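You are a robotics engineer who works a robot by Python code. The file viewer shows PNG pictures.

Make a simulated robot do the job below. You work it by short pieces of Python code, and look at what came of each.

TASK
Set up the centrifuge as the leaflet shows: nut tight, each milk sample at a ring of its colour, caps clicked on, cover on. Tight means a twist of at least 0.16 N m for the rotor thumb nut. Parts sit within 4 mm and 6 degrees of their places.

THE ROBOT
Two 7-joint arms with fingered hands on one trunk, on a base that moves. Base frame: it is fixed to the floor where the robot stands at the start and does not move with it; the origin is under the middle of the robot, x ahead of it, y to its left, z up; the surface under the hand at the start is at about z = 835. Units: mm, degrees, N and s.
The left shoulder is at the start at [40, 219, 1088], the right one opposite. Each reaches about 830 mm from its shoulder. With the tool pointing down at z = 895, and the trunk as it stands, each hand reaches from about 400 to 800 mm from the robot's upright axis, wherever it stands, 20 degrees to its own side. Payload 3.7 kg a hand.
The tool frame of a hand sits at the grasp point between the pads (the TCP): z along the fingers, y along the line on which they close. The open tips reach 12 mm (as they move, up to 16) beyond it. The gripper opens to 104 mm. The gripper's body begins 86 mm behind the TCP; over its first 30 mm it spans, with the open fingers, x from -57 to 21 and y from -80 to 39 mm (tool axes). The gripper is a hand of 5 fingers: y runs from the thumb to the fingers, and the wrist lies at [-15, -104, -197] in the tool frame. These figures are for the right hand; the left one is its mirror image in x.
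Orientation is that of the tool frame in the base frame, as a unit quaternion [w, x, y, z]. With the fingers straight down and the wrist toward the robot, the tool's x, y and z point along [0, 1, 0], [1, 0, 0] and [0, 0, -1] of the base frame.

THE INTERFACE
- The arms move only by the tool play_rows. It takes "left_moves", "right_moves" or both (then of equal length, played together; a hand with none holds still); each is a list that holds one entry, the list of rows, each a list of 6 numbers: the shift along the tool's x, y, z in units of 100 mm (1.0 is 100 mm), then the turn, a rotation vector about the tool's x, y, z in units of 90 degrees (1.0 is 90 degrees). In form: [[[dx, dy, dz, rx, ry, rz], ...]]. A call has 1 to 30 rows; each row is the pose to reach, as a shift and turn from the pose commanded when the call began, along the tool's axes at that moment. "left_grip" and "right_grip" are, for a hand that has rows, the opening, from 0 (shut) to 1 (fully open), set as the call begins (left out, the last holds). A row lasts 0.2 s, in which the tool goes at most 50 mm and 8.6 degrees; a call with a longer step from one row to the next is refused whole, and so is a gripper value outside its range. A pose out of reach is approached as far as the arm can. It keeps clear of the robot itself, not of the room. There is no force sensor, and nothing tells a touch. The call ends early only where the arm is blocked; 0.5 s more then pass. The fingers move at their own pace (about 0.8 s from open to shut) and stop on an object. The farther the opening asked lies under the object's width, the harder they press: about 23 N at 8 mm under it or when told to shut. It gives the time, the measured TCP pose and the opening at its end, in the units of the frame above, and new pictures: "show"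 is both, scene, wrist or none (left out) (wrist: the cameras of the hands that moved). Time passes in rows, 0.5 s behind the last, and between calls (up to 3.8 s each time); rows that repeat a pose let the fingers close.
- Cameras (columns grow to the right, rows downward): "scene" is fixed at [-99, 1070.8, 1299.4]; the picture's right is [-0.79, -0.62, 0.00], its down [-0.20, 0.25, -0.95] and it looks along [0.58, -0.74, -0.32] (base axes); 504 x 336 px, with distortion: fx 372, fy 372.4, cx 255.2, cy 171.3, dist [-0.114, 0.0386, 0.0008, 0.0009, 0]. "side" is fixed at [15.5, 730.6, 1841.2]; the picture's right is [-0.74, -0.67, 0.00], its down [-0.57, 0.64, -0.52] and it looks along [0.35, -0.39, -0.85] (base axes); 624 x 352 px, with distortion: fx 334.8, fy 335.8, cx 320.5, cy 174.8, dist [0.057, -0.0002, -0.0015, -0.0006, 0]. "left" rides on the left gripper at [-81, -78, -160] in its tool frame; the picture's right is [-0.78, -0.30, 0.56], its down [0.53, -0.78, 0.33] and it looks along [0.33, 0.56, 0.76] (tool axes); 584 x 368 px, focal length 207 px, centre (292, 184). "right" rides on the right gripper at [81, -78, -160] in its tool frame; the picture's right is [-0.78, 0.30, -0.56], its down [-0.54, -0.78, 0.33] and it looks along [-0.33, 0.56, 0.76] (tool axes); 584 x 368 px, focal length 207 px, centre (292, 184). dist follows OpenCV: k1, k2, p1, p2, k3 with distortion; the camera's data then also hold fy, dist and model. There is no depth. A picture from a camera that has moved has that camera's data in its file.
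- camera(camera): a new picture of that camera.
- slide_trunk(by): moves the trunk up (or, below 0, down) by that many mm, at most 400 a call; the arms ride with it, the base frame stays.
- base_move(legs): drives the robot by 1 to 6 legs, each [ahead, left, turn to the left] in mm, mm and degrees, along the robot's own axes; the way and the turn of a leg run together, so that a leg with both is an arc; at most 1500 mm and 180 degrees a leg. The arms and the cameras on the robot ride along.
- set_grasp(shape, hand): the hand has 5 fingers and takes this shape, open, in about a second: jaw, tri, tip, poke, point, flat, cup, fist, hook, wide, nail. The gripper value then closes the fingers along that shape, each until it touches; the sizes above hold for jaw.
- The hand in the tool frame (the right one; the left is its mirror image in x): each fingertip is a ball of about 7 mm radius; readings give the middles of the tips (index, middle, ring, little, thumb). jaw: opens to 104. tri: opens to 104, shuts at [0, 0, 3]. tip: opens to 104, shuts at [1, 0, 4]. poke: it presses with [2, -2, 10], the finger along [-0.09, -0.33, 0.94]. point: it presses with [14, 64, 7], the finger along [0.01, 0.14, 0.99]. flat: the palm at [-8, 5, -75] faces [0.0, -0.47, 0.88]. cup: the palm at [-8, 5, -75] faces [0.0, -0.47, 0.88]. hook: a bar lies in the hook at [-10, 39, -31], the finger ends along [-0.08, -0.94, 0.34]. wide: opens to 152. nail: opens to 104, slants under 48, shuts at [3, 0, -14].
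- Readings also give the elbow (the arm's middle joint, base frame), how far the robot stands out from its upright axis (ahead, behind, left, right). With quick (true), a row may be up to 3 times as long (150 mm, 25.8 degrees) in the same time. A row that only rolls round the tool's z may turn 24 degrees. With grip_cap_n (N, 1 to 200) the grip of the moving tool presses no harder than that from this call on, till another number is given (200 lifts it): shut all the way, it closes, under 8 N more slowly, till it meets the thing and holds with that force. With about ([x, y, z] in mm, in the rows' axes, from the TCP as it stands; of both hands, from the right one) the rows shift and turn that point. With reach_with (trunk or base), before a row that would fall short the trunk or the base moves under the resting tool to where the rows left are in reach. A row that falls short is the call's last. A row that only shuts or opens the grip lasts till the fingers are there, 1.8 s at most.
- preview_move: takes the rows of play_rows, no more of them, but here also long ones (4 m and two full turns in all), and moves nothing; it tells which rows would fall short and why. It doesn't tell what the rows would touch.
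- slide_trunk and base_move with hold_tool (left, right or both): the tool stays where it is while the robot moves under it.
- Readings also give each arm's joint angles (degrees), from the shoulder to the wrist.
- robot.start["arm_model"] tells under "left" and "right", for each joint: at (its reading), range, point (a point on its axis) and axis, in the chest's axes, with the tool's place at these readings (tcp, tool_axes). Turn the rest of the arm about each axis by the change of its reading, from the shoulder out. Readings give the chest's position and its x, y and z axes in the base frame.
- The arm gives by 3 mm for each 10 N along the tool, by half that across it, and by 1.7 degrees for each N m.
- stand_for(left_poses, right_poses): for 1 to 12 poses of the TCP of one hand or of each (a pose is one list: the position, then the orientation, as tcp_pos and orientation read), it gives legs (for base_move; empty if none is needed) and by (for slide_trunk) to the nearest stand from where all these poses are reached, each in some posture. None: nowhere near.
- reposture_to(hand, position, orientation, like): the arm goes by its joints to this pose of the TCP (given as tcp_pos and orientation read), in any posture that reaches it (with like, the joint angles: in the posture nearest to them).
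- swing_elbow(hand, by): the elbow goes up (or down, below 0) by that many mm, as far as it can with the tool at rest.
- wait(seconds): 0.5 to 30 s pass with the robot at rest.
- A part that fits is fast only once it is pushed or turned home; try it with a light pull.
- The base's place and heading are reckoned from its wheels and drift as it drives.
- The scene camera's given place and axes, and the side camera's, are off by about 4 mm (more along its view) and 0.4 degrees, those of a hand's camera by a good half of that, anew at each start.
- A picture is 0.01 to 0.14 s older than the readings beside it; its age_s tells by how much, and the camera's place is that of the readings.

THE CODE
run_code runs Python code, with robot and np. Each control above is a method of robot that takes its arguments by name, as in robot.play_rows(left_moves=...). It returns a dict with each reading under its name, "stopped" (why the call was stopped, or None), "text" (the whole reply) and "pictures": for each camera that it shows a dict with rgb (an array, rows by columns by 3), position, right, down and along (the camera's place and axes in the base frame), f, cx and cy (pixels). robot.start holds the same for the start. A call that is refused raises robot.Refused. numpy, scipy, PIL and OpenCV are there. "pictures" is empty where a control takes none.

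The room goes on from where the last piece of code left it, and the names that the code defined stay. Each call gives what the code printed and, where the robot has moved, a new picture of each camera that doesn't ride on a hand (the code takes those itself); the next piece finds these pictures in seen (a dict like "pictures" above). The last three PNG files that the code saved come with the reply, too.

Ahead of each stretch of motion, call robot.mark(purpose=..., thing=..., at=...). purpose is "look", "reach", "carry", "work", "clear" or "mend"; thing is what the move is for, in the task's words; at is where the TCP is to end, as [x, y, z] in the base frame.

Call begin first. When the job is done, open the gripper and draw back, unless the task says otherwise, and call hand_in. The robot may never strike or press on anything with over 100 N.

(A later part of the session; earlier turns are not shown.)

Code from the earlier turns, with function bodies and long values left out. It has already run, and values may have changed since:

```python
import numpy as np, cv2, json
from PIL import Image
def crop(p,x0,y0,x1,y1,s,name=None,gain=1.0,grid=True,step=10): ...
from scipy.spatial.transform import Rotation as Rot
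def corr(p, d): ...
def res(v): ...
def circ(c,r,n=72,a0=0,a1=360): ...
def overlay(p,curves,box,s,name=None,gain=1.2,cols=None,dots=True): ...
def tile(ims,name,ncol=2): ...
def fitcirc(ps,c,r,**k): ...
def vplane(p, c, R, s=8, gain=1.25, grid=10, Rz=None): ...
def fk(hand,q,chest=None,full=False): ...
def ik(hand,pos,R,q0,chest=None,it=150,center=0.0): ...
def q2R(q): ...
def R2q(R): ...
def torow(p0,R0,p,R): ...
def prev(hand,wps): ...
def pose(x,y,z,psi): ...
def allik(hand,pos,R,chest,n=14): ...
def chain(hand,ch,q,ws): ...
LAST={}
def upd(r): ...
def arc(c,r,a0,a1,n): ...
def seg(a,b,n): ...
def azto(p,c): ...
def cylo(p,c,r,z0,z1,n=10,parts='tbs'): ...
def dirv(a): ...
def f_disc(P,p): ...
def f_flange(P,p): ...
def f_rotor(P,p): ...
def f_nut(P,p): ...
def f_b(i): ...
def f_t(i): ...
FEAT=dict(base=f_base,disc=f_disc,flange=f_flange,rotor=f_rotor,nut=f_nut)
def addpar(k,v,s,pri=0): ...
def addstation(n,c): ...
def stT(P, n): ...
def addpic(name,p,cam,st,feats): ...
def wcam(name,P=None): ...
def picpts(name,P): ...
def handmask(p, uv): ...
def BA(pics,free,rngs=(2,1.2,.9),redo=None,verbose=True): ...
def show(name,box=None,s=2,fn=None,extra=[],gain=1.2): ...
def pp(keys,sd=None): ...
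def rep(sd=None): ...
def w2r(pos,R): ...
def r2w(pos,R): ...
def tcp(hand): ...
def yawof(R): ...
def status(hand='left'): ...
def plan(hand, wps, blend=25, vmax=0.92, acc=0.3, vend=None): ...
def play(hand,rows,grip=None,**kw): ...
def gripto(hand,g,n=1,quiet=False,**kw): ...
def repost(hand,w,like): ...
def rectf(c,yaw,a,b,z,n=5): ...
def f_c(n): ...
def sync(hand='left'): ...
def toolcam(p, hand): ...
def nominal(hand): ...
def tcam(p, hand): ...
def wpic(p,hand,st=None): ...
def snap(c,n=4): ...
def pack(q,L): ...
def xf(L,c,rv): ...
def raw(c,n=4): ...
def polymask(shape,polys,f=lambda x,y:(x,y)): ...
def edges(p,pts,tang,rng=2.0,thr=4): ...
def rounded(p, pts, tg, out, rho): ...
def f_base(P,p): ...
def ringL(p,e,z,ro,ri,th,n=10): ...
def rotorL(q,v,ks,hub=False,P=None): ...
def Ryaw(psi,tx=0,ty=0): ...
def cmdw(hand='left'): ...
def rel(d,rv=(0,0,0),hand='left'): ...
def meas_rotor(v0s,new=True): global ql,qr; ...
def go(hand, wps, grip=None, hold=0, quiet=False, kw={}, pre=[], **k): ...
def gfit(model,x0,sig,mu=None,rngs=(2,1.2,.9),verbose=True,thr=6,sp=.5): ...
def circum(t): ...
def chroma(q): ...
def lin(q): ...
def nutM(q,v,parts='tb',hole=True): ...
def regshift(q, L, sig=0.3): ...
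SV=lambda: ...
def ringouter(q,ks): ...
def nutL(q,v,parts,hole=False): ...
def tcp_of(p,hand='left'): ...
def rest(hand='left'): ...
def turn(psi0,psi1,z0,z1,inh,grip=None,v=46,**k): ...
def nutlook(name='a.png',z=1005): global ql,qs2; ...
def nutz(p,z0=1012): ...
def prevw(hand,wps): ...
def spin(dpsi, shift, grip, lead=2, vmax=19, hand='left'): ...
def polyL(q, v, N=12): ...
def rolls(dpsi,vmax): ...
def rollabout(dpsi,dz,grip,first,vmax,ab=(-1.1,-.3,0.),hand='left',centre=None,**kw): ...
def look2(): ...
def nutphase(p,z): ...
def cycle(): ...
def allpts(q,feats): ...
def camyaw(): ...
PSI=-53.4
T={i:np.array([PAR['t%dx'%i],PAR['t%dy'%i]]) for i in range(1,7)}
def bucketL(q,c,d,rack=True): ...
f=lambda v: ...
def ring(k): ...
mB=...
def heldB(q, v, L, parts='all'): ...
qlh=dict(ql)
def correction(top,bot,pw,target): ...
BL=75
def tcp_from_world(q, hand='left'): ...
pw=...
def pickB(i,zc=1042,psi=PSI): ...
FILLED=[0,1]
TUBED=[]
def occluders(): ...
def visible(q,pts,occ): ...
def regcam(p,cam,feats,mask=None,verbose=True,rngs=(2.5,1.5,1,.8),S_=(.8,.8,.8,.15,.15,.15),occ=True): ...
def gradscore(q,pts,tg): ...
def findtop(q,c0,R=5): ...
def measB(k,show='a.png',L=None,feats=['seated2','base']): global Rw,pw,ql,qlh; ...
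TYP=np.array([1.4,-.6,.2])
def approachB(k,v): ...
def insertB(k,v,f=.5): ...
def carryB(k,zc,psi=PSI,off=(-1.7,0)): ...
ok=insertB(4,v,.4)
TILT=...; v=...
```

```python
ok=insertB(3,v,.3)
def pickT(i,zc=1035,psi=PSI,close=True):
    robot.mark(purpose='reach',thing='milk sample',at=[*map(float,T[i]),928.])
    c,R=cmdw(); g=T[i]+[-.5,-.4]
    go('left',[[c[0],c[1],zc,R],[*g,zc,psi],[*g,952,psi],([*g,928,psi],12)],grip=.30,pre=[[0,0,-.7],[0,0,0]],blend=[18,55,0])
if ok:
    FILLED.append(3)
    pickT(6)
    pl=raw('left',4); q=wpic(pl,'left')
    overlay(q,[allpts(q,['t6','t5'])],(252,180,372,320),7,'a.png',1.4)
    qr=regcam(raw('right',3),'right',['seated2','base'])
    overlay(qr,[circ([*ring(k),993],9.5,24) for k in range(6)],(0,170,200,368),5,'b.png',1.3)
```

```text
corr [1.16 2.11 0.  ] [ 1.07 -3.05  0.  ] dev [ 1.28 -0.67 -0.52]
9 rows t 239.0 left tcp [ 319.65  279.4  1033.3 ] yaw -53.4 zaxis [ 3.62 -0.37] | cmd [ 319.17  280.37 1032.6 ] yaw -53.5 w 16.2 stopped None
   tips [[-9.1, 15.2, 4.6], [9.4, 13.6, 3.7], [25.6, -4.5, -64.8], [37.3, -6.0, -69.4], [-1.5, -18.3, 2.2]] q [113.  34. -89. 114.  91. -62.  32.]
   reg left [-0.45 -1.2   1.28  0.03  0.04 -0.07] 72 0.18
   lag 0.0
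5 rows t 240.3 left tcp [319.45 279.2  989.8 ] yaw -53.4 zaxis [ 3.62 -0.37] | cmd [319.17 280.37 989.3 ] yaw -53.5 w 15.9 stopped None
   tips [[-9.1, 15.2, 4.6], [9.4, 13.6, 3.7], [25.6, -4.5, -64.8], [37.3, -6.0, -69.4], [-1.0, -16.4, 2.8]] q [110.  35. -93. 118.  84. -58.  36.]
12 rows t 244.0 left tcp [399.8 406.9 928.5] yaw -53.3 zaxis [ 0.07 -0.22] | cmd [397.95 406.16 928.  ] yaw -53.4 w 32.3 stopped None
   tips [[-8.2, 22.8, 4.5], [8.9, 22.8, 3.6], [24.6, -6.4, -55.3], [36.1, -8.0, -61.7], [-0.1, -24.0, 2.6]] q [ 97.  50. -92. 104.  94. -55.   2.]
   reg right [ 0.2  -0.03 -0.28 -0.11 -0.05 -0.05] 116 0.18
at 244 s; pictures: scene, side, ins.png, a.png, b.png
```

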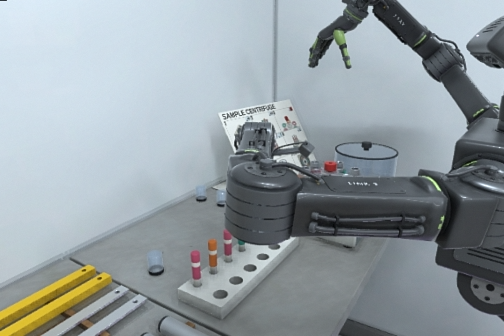

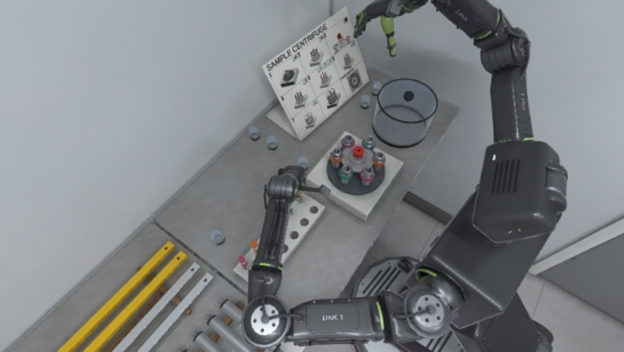

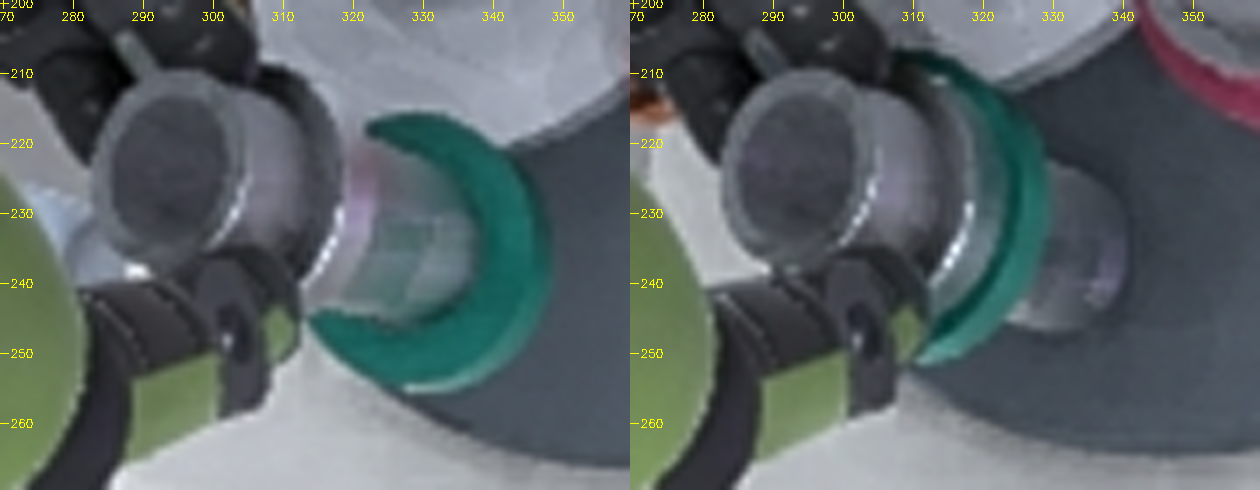

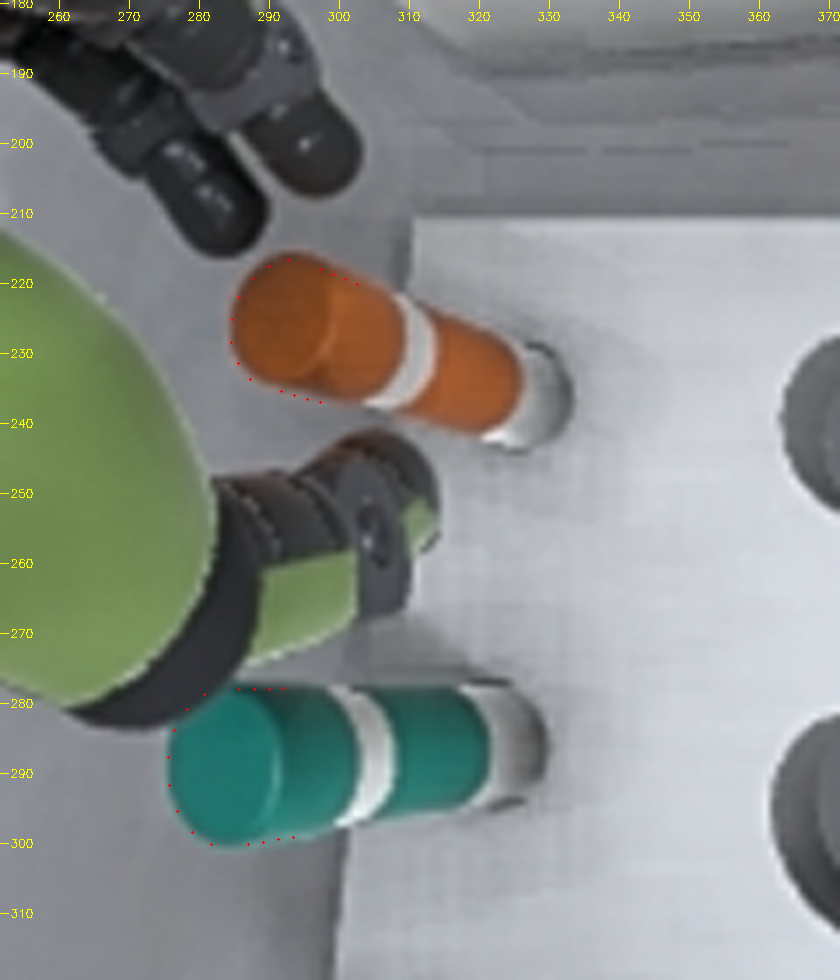

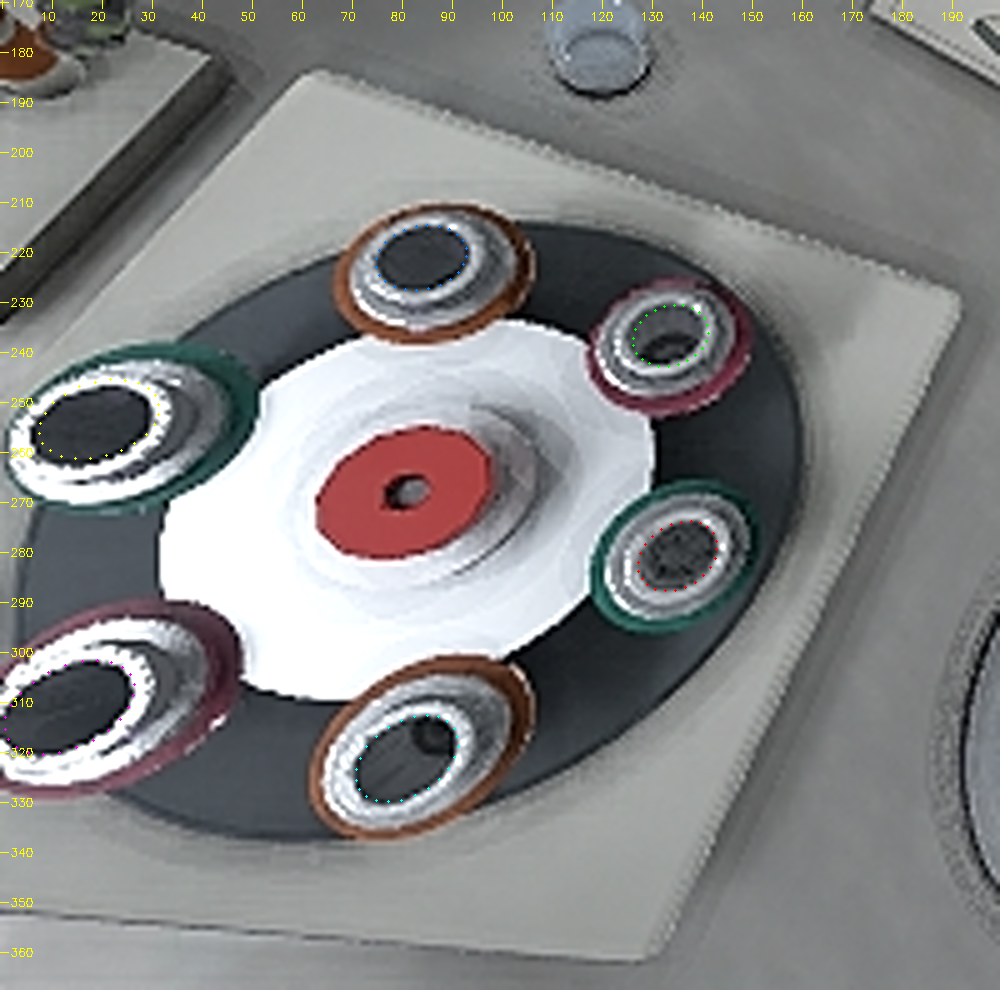

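```python
qd=snap('side',4)
MO={}
for k in range(6):
    v=gfit(lambda v:pack(qr,[arc([v[0],v[1],993],v[2],0,360,30)]),[*ring(k),9.3],[2,2,.5],verbose=False); MO[k]=v[:2]; print(k,v,v[:2]-ring(k),gfit.score)
def tubeL(q,c,d,L=None):
    rc,rb,h1,h2,h3=d; az,_=azto(q,c); z=c[2]
    o=cylo(q,c,rc,z-h1,z,12,'ts')+[arc([c[0],c[1],z-h1],rc,az-70,az+70,8),arc([c[0],c[1],z-h2],rb,az-70,az+70,8),arc([c[0],c[1],z-h3],rb,az-70,az+70,8)]+cylo(q,c,rb,z-h3,z-h2,12,'s')
    return o
f=lambda v:pack(q,tubeL(q,[v[0],v[1],932.6],v[4:])+tubeL(q,[v[2],v[3],932.6],v[4:]))
v=gfit(f,[*T[6],*T[5],8.4,8,17,26,55],[1]*4+[.5,.5,3,3,3],rngs=(2,1.2,.9))
TD=v[4:].copy()
a=overlay(q,[f(v)[0][1]],(270,205,345,305),8,None,1.4)
gripto('left',0.0,1,grip_cap_n=11)
pl=raw('left',4); q=wpic(pl,'left')
tile([a,overlay(q,[f(v)[0][1]],(270,205,345,305),8,None,1.4)],'a.png')
```

```text
0 [333.65 146.4    9.53] [-0.05 -0.11] 25
1 [387.09 186.88   9.62] [-0.11  1.58] 28
2 [380.42 250.59   9.66] [ 0.06 -0.44] 29
3 [318.23 277.96   9.66] [-1.79  0.  ] 29
4 [266.18 239.37   9.59] [-0.34  0.2 ] 23
5 [272.94 173.67   9.7 ] [-0.42  0.22] 29
 gfit [398.71 405.64 392.81 457.72   8.43   8.02  17.37  26.63  54.62] ± [0.19 0.09 0.19 0.1  0.08 0.11 0.48 0.47 0.55] n 115 good 108 med 0.09
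t 245.3 left tcp [399.8 406.8 928.7] yaw -53.3 zaxis [ 0.07 -0.22] | cmd [397.95 406.16 928.  ] yaw -53.4 w 11.0 stopped None
   tips [[-8.7, 8.8, 4.5], [8.1, 10.1, 3.7], [25.4, -7.5, -55.7], [36.8, -8.5, -62.6], [0.2, -15.8, 3.0]] q [ 97.  50. -92. 104.  94. -55.   2.]
at 245 s; pictures: scene, side, a.png
```

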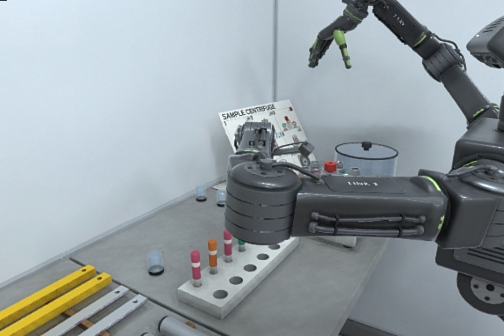

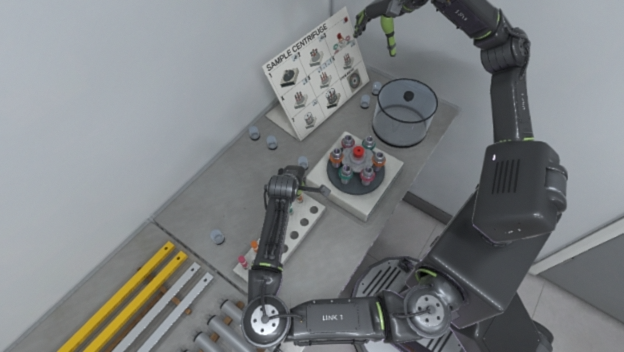

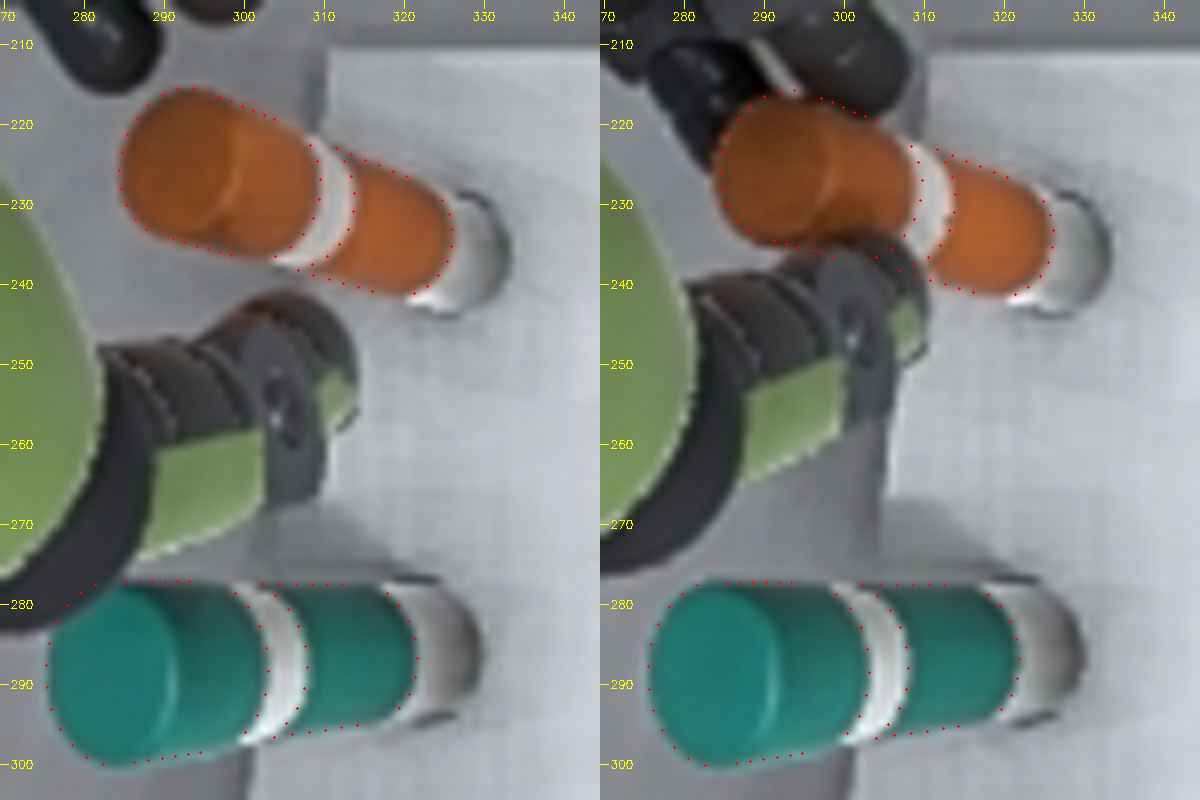

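```python
TL=94
def carryT(k,zc,zp,off=(-1.2,.3),tilt=(0,0)):
    g=MO[k]; robot.mark(purpose='carry',thing='milk sample',at=[*map(float,g),1011.])
    c,R=cmdw(); R1=Rot.from_rotvec(np.radians([*tilt,0])).as_matrix()@Ryaw(PSI); g=g+off
    go('left',[([c[0],c[1],957,R],14),[c[0],c[1],zc,R],[*g,zc,R1],[*g,zp+10,R1],([*g,zp,R1],6)],blend=[0,70,12,0],acc=.22)
carryT(5,1120,1096)
mT=polymask((368,584),[[(0,235),(90,235),(175,175),(220,145),(250,147),(280,160),(308,205),(310,220),(342,228),(342,250),(312,252),(308,262),(286,270),(262,280),(220,275),(200,320),(170,368),(0,368)]])
FEAT['mouths']=lambda P,p:[arc([*MO[k],993],9.5,0,360,20) for k in range(6) if k not in TUBED]
pl=raw('left',5); ql=regcam(pl,'left',['seated2','base'],mT); pw,Rw=tcp_from_world(ql); print(pw-cmdw()[0])
qs=corr(snap('scene',4),[0,0,0,.1,-.01,0])
overlay(ql,[ql['used'],allpts(ql,['mouths']),pack(ql,tubeL(ql,pw+[0,0,4.2],TD))[0][1]],(255,190,375,335),8,'a.png',1.4)
Image.fromarray(vplane(qs,[*MO[5],1020],60,7,grid=10,Rz=70)).save('b.png')
```

```text
16 rows t 248.9 left tcp [ 272.43  172.55 1095.9 ] yaw -53.3 zaxis [ 0.14 -0.07] | cmd [ 271.74  173.97 1096.  ] yaw -53.4 w 10.4 stopped None
   tips [[-8.7, 8.8, 4.5], [8.0, 9.8, 3.6], [24.9, -3.9, -65.7], [36.4, -5.8, -69.0], [0.3, -14.6, 2.7]] q [123.  14. -86. 101. 101. -65.  41.]
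   reg left [-0.63 -0.5   0.35  0.09 -0.11 -0.07] 72 0.11
[ 2.65 -1.83  0.74]
at 249 s; pictures: scene, side, a.png, b.png
```

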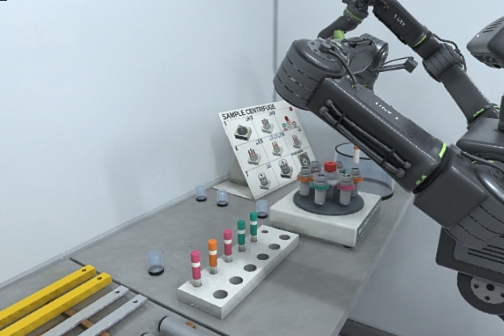

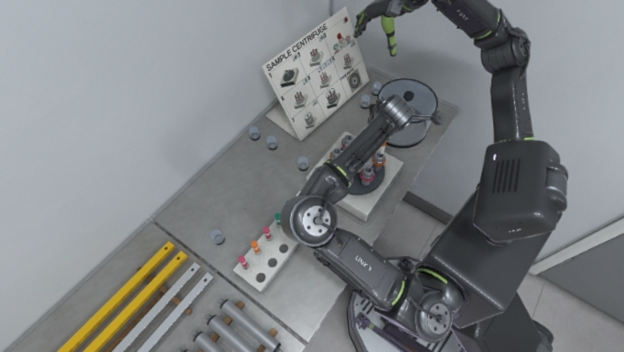

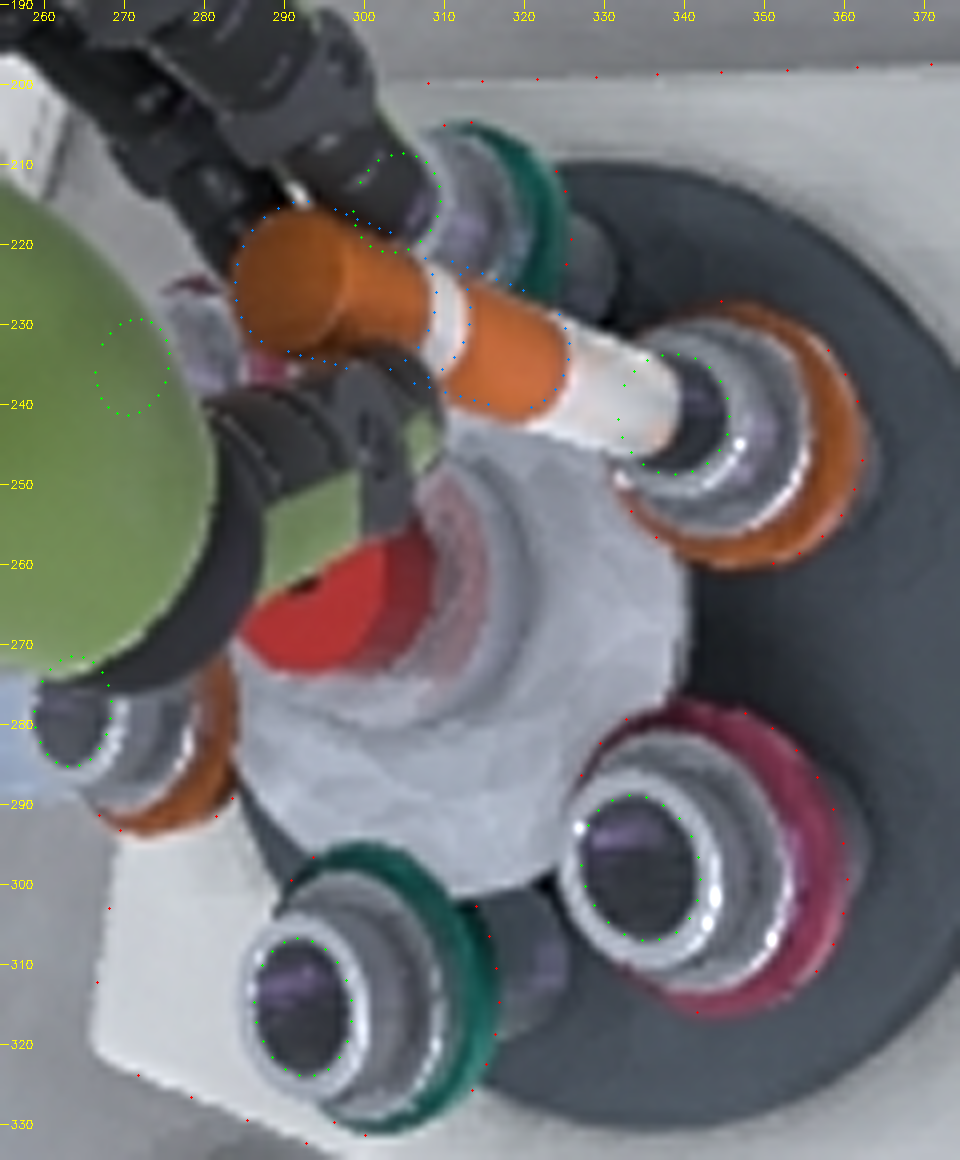

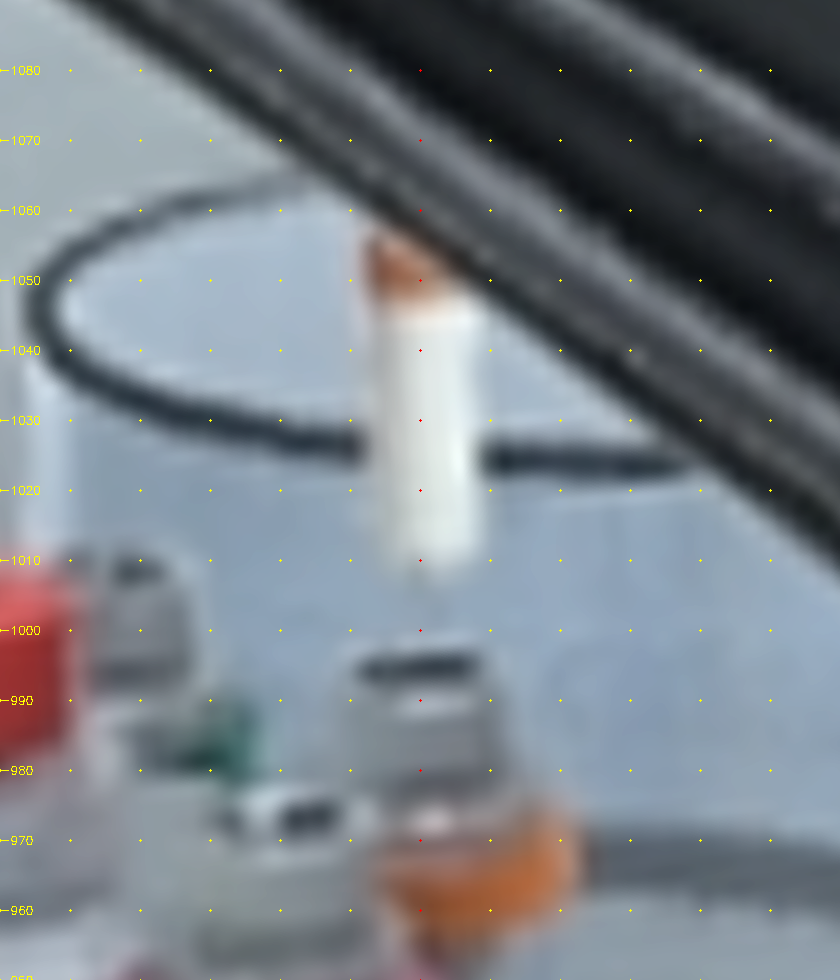

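```python
def heldT(q,v,L,parts='all'):
    top=np.array(v[:3]); dxy=np.array(v[3:5])-top[:2]
    rv=np.degrees([dxy[1]/L,-dxy[0]/L,0]); qq=dict(position=Rot.from_rotvec(-np.radians(rv)).apply(q['position']-top))
    o=[]
    if parts=='all': o+=tubeL(qq,[0,0,0],TD)+cylo(qq,[0,0],TD[1]-.3,-L+.3,0,12,'b')
    o+=cylo(qq,[0,0],TD[1],-L+3,-TD[4]-2,16,'s')
    return pack(q,xf(o,top,rv))
mTh2=polymask((368,584),[[(283,239),(295,233),(304,232),(311,239),(311,246),(305,260),(283,268)]])
def measT(k,show='a.png',free=False,feats=['seated2','base','mouths']):
    global ql,qlh,pw,Rw
    pl=raw('left',5); ql=regcam(pl,'left',feats,mT); pw,Rw=tcp_from_world(ql); qlh=dict(ql);qlh['mask']=mTh2
    best=None; L=TL
    for tx,ty in((0,0),(2,0),(-2,0),(0,2),(0,-2)):
      for ox,oy in((0,0),(4,0),(-4,0),(0,4),(0,-4)):
        top=pw+[tx,ty,4.2]
        v=gfit(lambda v:heldT(qlh,v,L),[*top,top[0]+ox,top[1]+oy],[3,3,.7,6,6],rngs=(2.5,1.2,.9),verbose=False)
        if best is None or gfit.score>best[0]: best=(gfit.score,v)
        if best[0]>=66: break
      if best[0]>=66: break
    v=best[1]
    if free: gfit(lambda v:heldT(qlh,v,v[5]),[*v,L],[3,3,.7,6,6,4],rngs=(1.2,.9))
    print('   tube top',v[:3],'foot',v[3:5],'z %.1f'%(v[2]-L),'foot-mouth',v[3:5]-MO[k],'score',best[0],'tcp-cmd',pw-cmdw()[0])
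    if show: overlay(ql,[heldT(ql,v,L)[0][1],ql['used'],circ([*MO[k],993],9.5,30)],(275,205,365,265),12,show,1.3)
    measT.score=best[0]
    return v
TL=93
v=measT(5,free=True)
```

```text
reg left [-0.31 -0.47  0.3   0.1  -0.13 -0.05] 126 0.1
 gfit [ 274.58  172.94 1101.27  272.58  174.24   92.91] ± [0.53 0.17 0.64 0.51 0.17 1.27] n 74 good 68 med 0.10
   tube top [ 274.71  172.91 1101.08] foot [272.67 174.24] z 1008.1 foot-mouth [-0.27  0.57] score 68 tcp-cmd [ 2.43 -1.85  0.65]
at 249 s; pictures: a.png
```

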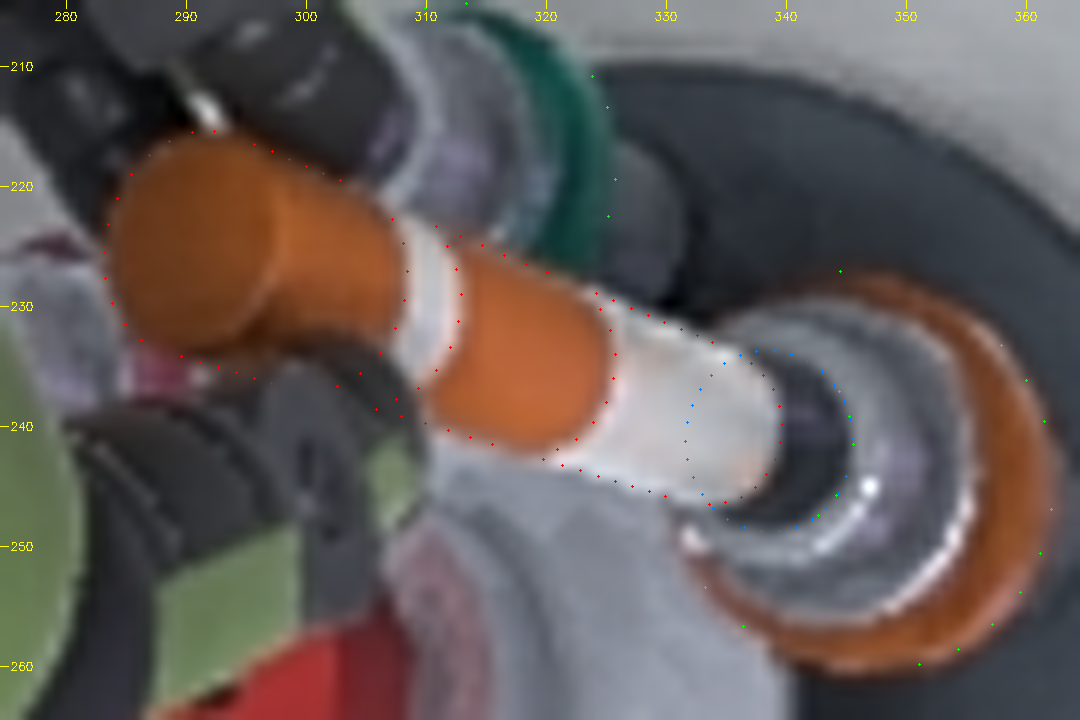

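```python
def insertT(k,v,zend,f=.4,axis=None):
    d,rv=correction(v[:3],[v[3],v[4],v[2]-TL],pw,MO[k]); dev=(pw-cmdw()[0])-TYP; d[:2]+=f*dev[:2]; print('   corr',d,rv,'dev',dev)
    h=v[2]-f*dev[2]-TL-993
    go('left',[(rel(d+[0,0,-max(h-2.5,.5)],rv),5.),(rel(d+[0,0,-h-9],rv),5)],acc=.12,blend=1.5)
    pl=raw('left',3); q=regcam(pl,'left',['seated2','base','mouths'],mT); p2,_=tcp_from_world(q)
    lag=.5*(tcp('left')[0][2]+p2[2])-cmdw()[0][2]; print('   lag %.1f'%lag)
    ims=[crop(q,270,200,360,270,7,None,1.3)]; ok=lag<1.7
    if ok:
        c=cmdw()[0]; s=(ring(k)-MO[k])*.5
        go('left',[(rel([*s,zend+7-c[2]]),16),(rel([*s,zend-c[2]]),4)],acc=.15,blend=0)
        pl=raw('left',3); ims+=[crop(pl,270,200,360,270,7,None,1.3)]
    tile(ims,'ins.png'); return ok
ok=insertT(5,v,1012)
pl=raw('left',4); q=regcam(pl,'left',['seated2','base','mouths'],mT); p2,_=tcp_from_world(q); print(p2-cmdw()[0])
qs=corr(snap('scene',4),[0,0,0,.1,-.01,0]);Image.fromarray(vplane(qs,[*MO[5],970],60,7,grid=10,Rz=70)).save('b.png')
```

```text
corr [-1.26  0.19  0.  ] [-0.82 -1.26 -0.  ] dev [ 1.03 -1.25  0.45]
5 rows t 250.3 left tcp [ 270.63  173.95 1071.7 ] yaw -53.5 zaxis [ 1.23 -0.8 ] | cmd [ 270.48  174.16 1072.1 ] yaw -53.4 w 10.4 stopped None
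   tips [[-8.7, 8.8, 4.5], [9.7, 10.6, 2.8], [24.9, -3.9, -65.7], [36.4, -5.8, -69.0], [0.3, -14.6, 2.7]] q [123.  15. -89. 106.  97. -61.  44.]
   reg left [ 0.32  0.01  0.57  0.09 -0.02 -0.1 ] 114 0.1
   lag -0.1
7 rows t 252.2 left tcp [ 270.53  172.05 1011.9 ] yaw -53.5 zaxis [ 1.23 -0.8 ] | cmd [ 270.69  174.05 1012.  ] yaw -53.4 w 10.2 stopped None
   tips [[-8.7, 8.8, 4.5], [9.3, 10.0, 4.0], [24.9, -3.9, -65.7], [36.4, -5.8, -69.0], [1.2, -15.0, 3.3]] q [119.  15. -95. 111.  87. -56.  52.]
   reg left [ 0.15 -0.51  0.67  0.14 -0.1  -0.09] 93 0.11
[ 1.77 -2.46 -1.03]
at 252 s; pictures: scene, side, ins.png, b.png
```

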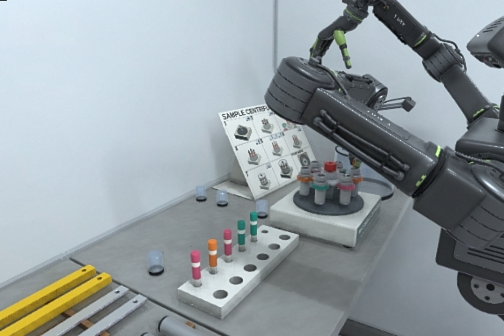

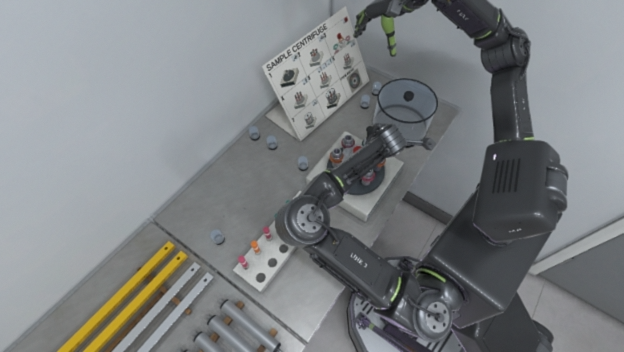

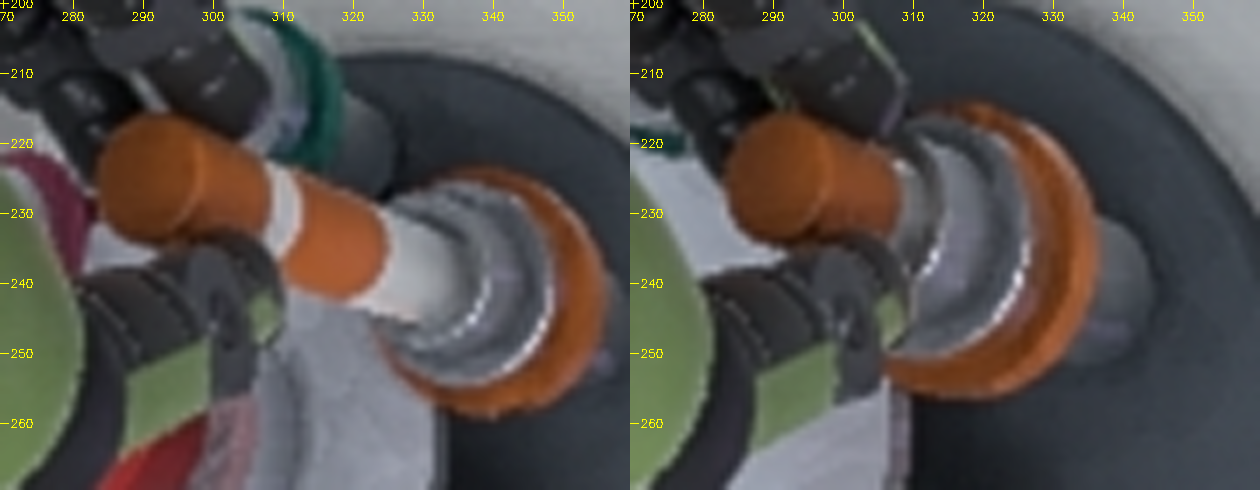

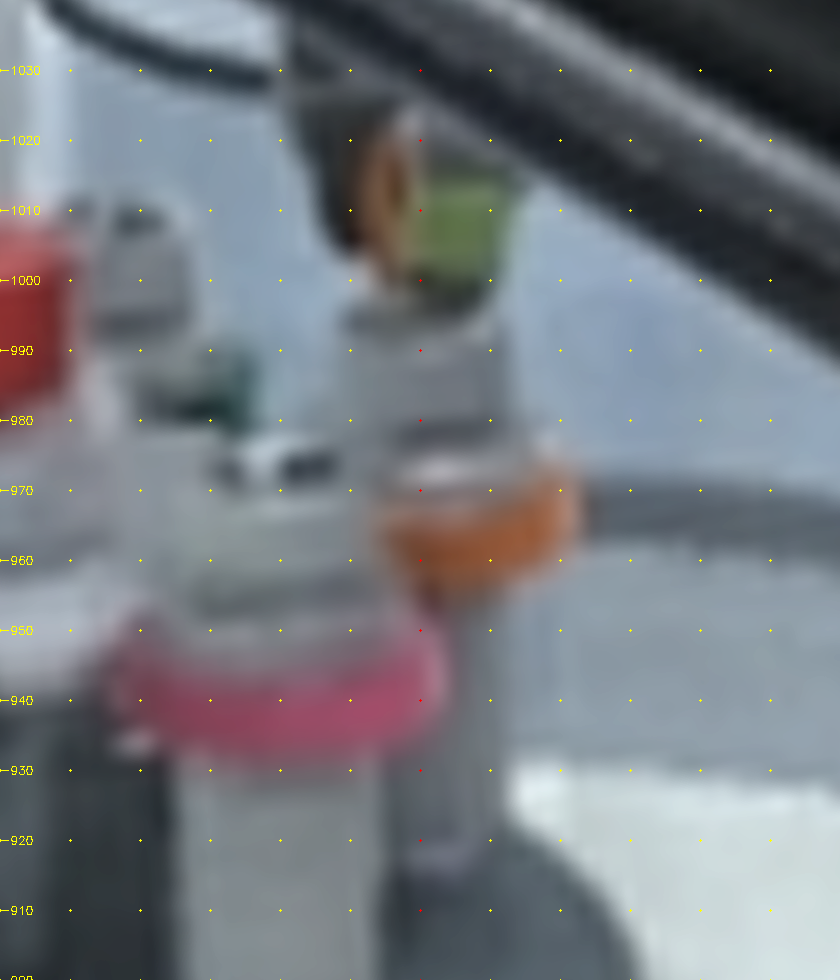

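```python
go('left',[(rel([0,0,-3.2]),3)],acc=.12)
pl=raw('left',4); q=regcam(pl,'left',['seated2','base','mouths'],mT); p2,_=tcp_from_world(q); print(p2-cmdw()[0])
qq=dict(q);qq['mask']=mTh2
v=gfit(lambda v:pack(qq,cylo(qq,v[:2],TD[0],v[2]-17,v[2],14,'t')+[arc([v[0],v[1],v[2]-TD[2]],TD[0],azto(qq,v)[0]-70,azto(qq,v)[0]+40,8)]),[*MO[5],1013.5],[.7,.7,4])
crop(q,270,200,360,270,9,'a.png',1.3);
```

```text
2 rows t 252.8 left tcp [ 270.43  172.85 1011.2 ] yaw -53.3 zaxis [ 1.3  -1.02] | cmd [ 270.69  174.05 1008.8 ] yaw -53.4 w 10.2 stopped None
   tips [[-8.7, 8.8, 4.5], [9.3, 10.0, 4.0], [24.9, -3.9, -65.7], [36.4, -5.8, -69.0], [1.2, -15.0, 3.3]] q [118.  15. -95. 112.  87. -56.  52.]
   reg left [-0.01 -0.27  0.85  0.1  -0.05 -0.08] 91 0.11
[ 1.49 -2.35  1.27]
 gfit [ 272.89  172.85 1015.2 ] ± [0.61 0.22 0.82] n 17 good 15 med 0.09
at 253 s; pictures: scene, side, a.png
```

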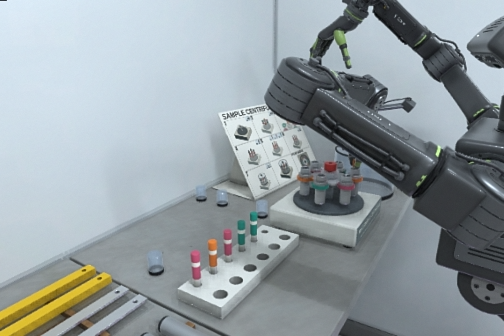

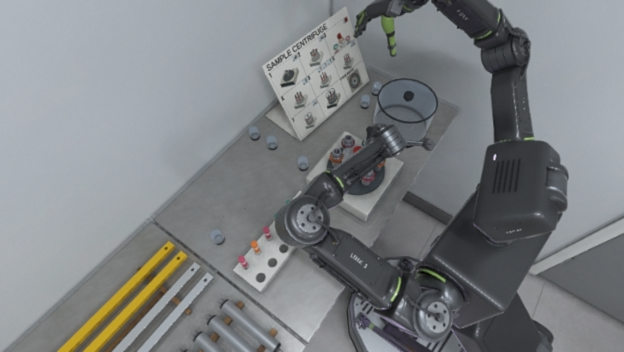

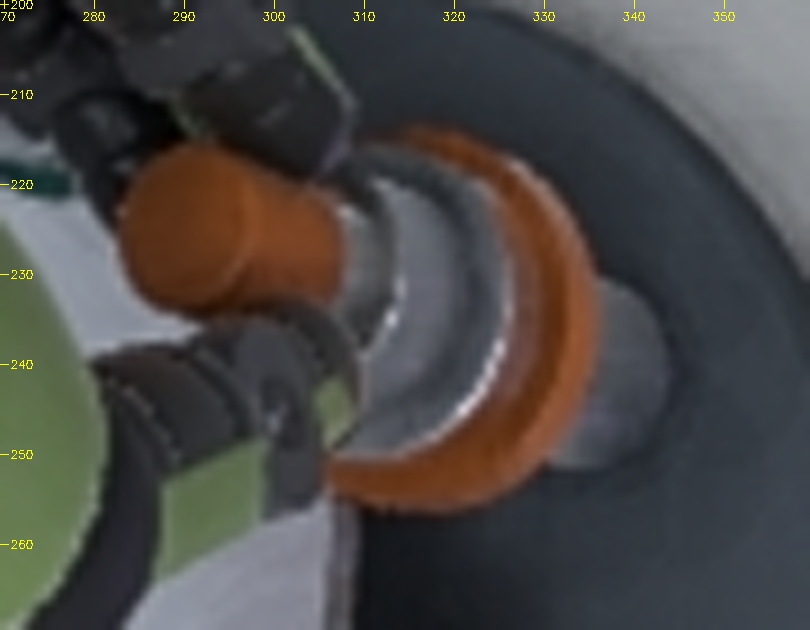

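```python
def pickT(i,zc=1048,psi=PSI):
    robot.mark(purpose='reach',thing='milk sample',at=[*map(float,T[i]),928.])
    c,R=cmdw(); g=T[i]+[-1.,-.7]
    go('left',[[c[0],c[1],zc,R],[*g,zc,psi],[*g,954,psi],([*g,928,psi],11)],grip=.30,pre=[[0,0,1],[0,0,1.5]],blend=[15,55,0],acc=.26)
    pl=raw('left',2); im=crop(pl,262,190,352,260,7,None,1.3)
    gripto('left',0.0,1)
    return im
TUBED.append(5)
im=pickT(5)
carryT(0,1120,1088,off=(-1.2,.3),tilt=(-.6,-.6))
v=measT(0)
tile([im,crop(snap('side',2),320,120,400,200,7,None,1.3)],'b.png')
```

```text
16 rows t 257.8 left tcp [390.76 458.51 929.9 ] yaw -53.5 zaxis [-0.04  0.11] | cmd [391.56 457.4  928.  ] yaw -53.4 w 32.2 stopped None
   tips [[-9.4, 23.0, 3.7], [8.0, 22.9, 4.3], [24.8, -6.8, -55.4], [35.7, -9.0, -61.5], [0.2, -23.9, 3.0]] q [102.  57. -97. 105. 101. -54.  -6.]
t 259.5 left tcp [391.06 458.21 929.8 ] yaw -53.5 zaxis [-0.04  0.11] | cmd [391.56 457.4  928.  ] yaw -53.4 w 10.4 stopped None
   tips [[-9.2, 9.0, 4.0], [9.1, 11.0, 4.1], [25.6, -6.7, -59.4], [35.7, -7.8, -66.6], [-0.2, -15.0, 2.5]] q [102.  57. -97. 105. 100. -54.  -6.]
17 rows t 264.0 left tcp [ 330.6   147.98 1088.  ] yaw -53.5 zaxis [ 0.32 -0.62] | cmd [ 332.45  146.7  1088.  ] yaw -53.4 w 10.5 stopped None
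   tips [[-9.2, 9.0, 4.0], [9.1, 11.0, 4.1], [24.0, -3.5, -66.2], [36.7, -5.6, -71.7], [-0.2, -15.0, 2.5]] q [122.   9. -92.  88. 103. -60.  31.]
   reg left [-0.02 -0.08 -0.23 -0.04 -0.05 -0.12] 132 0.19
   tube top [ 333.95  148.55 1092.15] foot [332.22 145.88] z 999.2 foot-mouth [-1.44 -0.52] score 66 tcp-cmd [-0.02  0.27 -0.11]
at 264 s; pictures: scene, side, a.png, b.png
```

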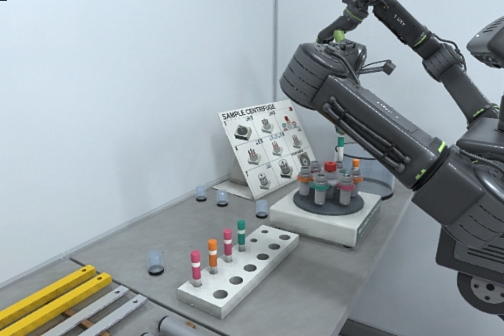

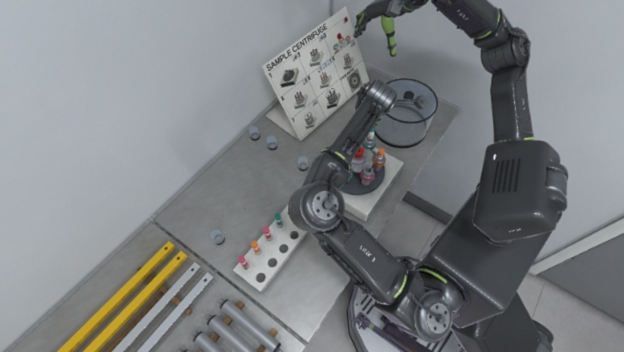

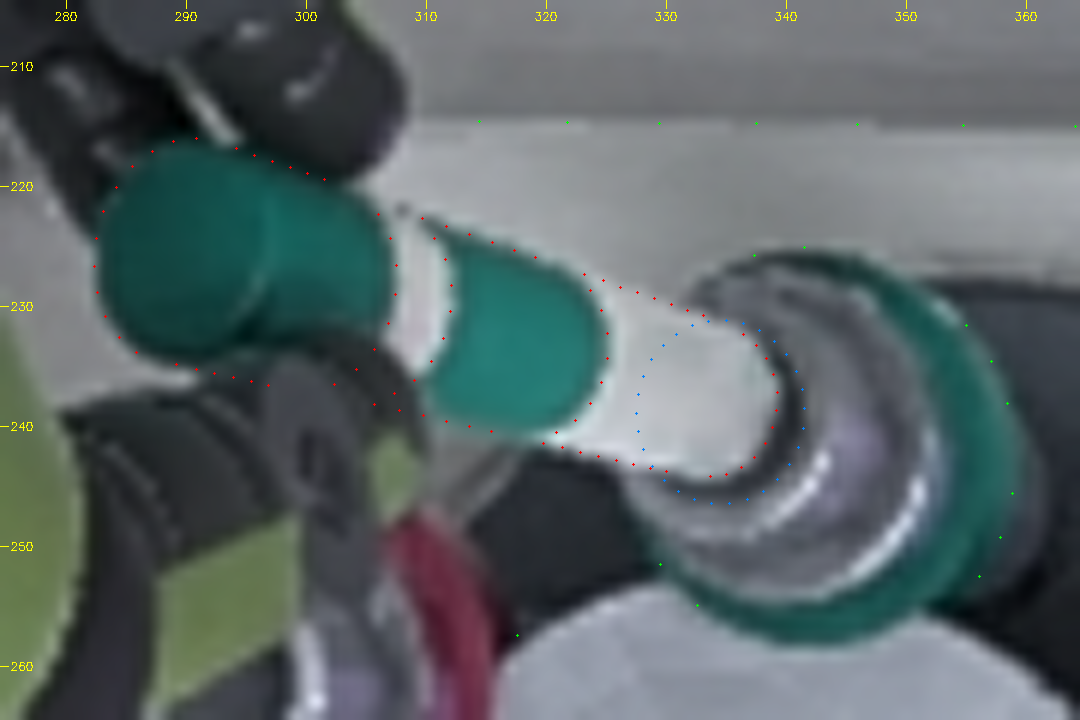

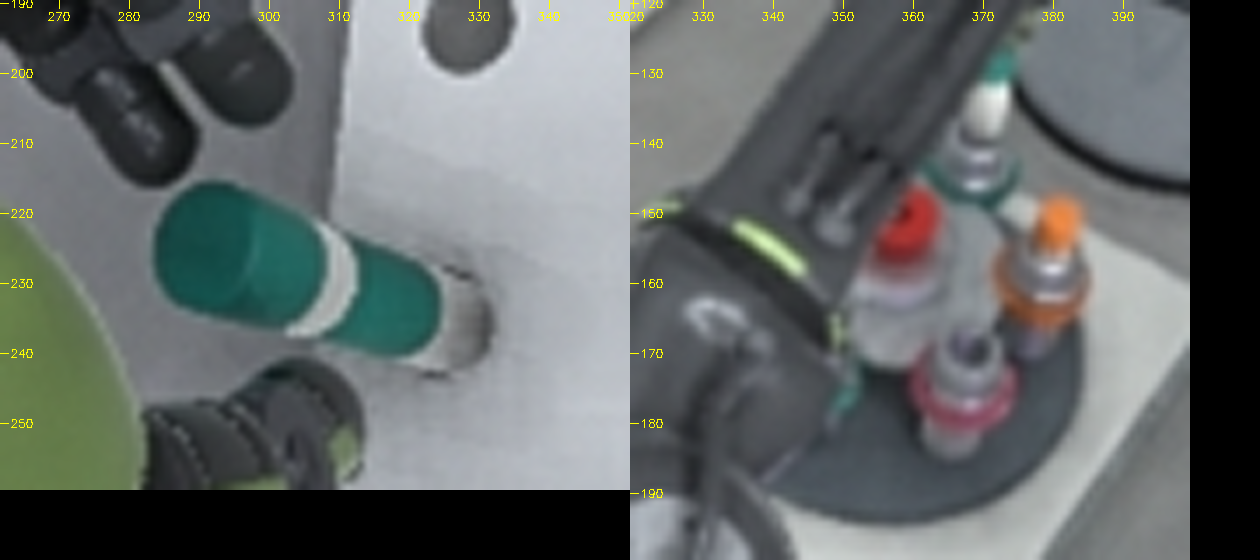

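```python
DZ=932.6-929.7
def measT(k,show='a.png',free=False,feats=['seated2','base','mouths']):
    global ql,qlh,pw,Rw
    pl=raw('left',5); ql=regcam(pl,'left',feats,mT); pw,Rw=tcp_from_world(ql); qlh=dict(ql);qlh['mask']=mTh2
    best=None; L=TL
    for tx,ty in((0,0),(2,0),(-2,0),(0,2),(0,-2)):
      for ox,oy in((0,0),(4,0),(-4,0),(0,4),(0,-4)):
        top=pw+[tx,ty,DZ+.2]
        v=gfit(lambda v:heldT(qlh,v,L),[*top,top[0]+ox,top[1]+oy],[3,3,.7,6,6],rngs=(2.5,1.2,.9),verbose=False)
        if best is None or gfit.score>best[0]: best=(gfit.score,v)
        if best[0]>=64: break
      if best[0]>=64: break
    v=best[1]
    print('   tube top',v[:3],'foot',v[3:5],'z %.1f'%(v[2]-L),'foot-mouth',v[3:5]-MO[k],'score',best[0],'tcp-cmd',pw-cmdw()[0])
    if show: overlay(ql,[heldT(ql,v,L)[0][1],ql['used'],circ([*MO[k],993],9.5,30)],(275,205,365,265),12,show,1.3)
    measT.score=best[0]
    return v
_pickT=pickT
def pickT(i,**k):
    global DZ
    im=_pickT(i,**k); DZ=932.6-.5*(tcp('left')[0][2]+rest()[0][2]-.4); print('   DZ',DZ); return im
v=measT(0,None)
ok=insertT(0,v,1014.3-DZ)
if ok:
    TUBED.append(0)
    im=pickT(4)
    carryT(3,1100,1088,off=(-1.8,.3),tilt=(0,-.8))
    v=measT(3)
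```

```text
reg left [-0.01 -0.08 -0.24 -0.04 -0.05 -0.12] 132 0.19
   tube top [ 334.61  148.46 1091.22] foot [332.58 145.79] z 998.2 foot-mouth [-1.07 -0.61] score 66 tcp-cmd [-0.02  0.27 -0.09]
   corr [-1.45 -1.61  0.  ] [ 1.64 -1.25  0.  ] dev [-1.42  0.87 -0.29]
5 rows t 265.3 left tcp [ 331.1   146.38 1075.3 ] yaw -53.5 zaxis [1.89 0.86] | cmd [ 331.    145.09 1073.67] yaw -53.4 w 10.5 stopped None
   tips [[-9.2, 9.0, 4.0], [9.1, 11.0, 4.1], [24.0, -3.5, -66.2], [36.7, -5.6, -71.7], [-0.2, -15.0, 2.5]] q [122.   8. -94.  90. 101. -60.  33.]
   reg left [-0.16  0.02  0.72  0.07  0.01 -0.15] 119 0.19
   lag 1.0
7 rows t 267.0 left tcp [ 331.69  144.18 1011.6 ] yaw -53.5 zaxis [1.85 0.97] | cmd [ 331.02  145.14 1011.4 ] yaw -53.4 w 10.5 stopped None
   tips [[-9.2, 9.0, 4.0], [9.1, 11.0, 4.1], [24.0, -3.5, -66.2], [36.7, -5.6, -71.7], [-0.2, -15.0, 2.5]] q [118.   8. -99.  95.  93. -53.  39.]
18 rows t 272.5 left tcp [386.12 509.42 927.7 ] yaw -53.3 zaxis [-0.14  0.07] | cmd [385.58 508.93 928.  ] yaw -53.4 w 31.0 stopped None
   tips [[-9.0, 21.9, 4.6], [7.7, 23.1, 4.6], [25.6, -7.4, -54.2], [35.8, -8.7, -62.1], [-0.5, -24.3, 3.4]] q [ 103.   64. -100.  104.  106.  -55.  -16.]
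t 273.8 left tcp [386.12 509.52 927.6 ] yaw -53.3 zaxis [-0.14  0.07] | cmd [385.58 508.93 928.  ] yaw -53.4 w 12.0 stopped None
   tips [[-8.7, 9.1, 4.9], [9.1, 12.2, 2.6], [24.4, -6.8, -55.5], [36.1, -8.8, -63.0], [0.5, -14.6, 2.0]] q [ 103.   64. -100.  104.  106.  -55.  -16.]
   at rest [387.55 509.29 927.5 ] yaw -53.4 minus cmd [ 1.97  0.36 -0.5 ]
   DZ 5.251428678835396
15 rows t 277.8 left tcp [ 316.65  278.4  1089.5 ] yaw -53.3 zaxis [ 0.51 -0.07] | cmd [ 316.43  278.26 1088.  ] yaw -53.4 w 10.4 stopped None
   tips [[-8.7, 9.1, 4.9], [9.1, 12.2, 2.6], [24.9, -3.9, -66.5], [37.9, -5.0, -71.0], [-0.3, -14.0, 2.0]] q [124.  32. -93. 106. 106. -62.  26.]
   reg left [ 0.11 -0.08  0.85  0.02  0.   -0.07] 133 0.11
   tube top [ 319.97  278.56 1093.83] foot [319.18 279.11] z 1000.8 foot-mouth [0.96 1.14] score 64 tcp-cmd [ 1.44 -0.41  0.12]
at 278 s; pictures: scene, side, ins.png, a.png
```

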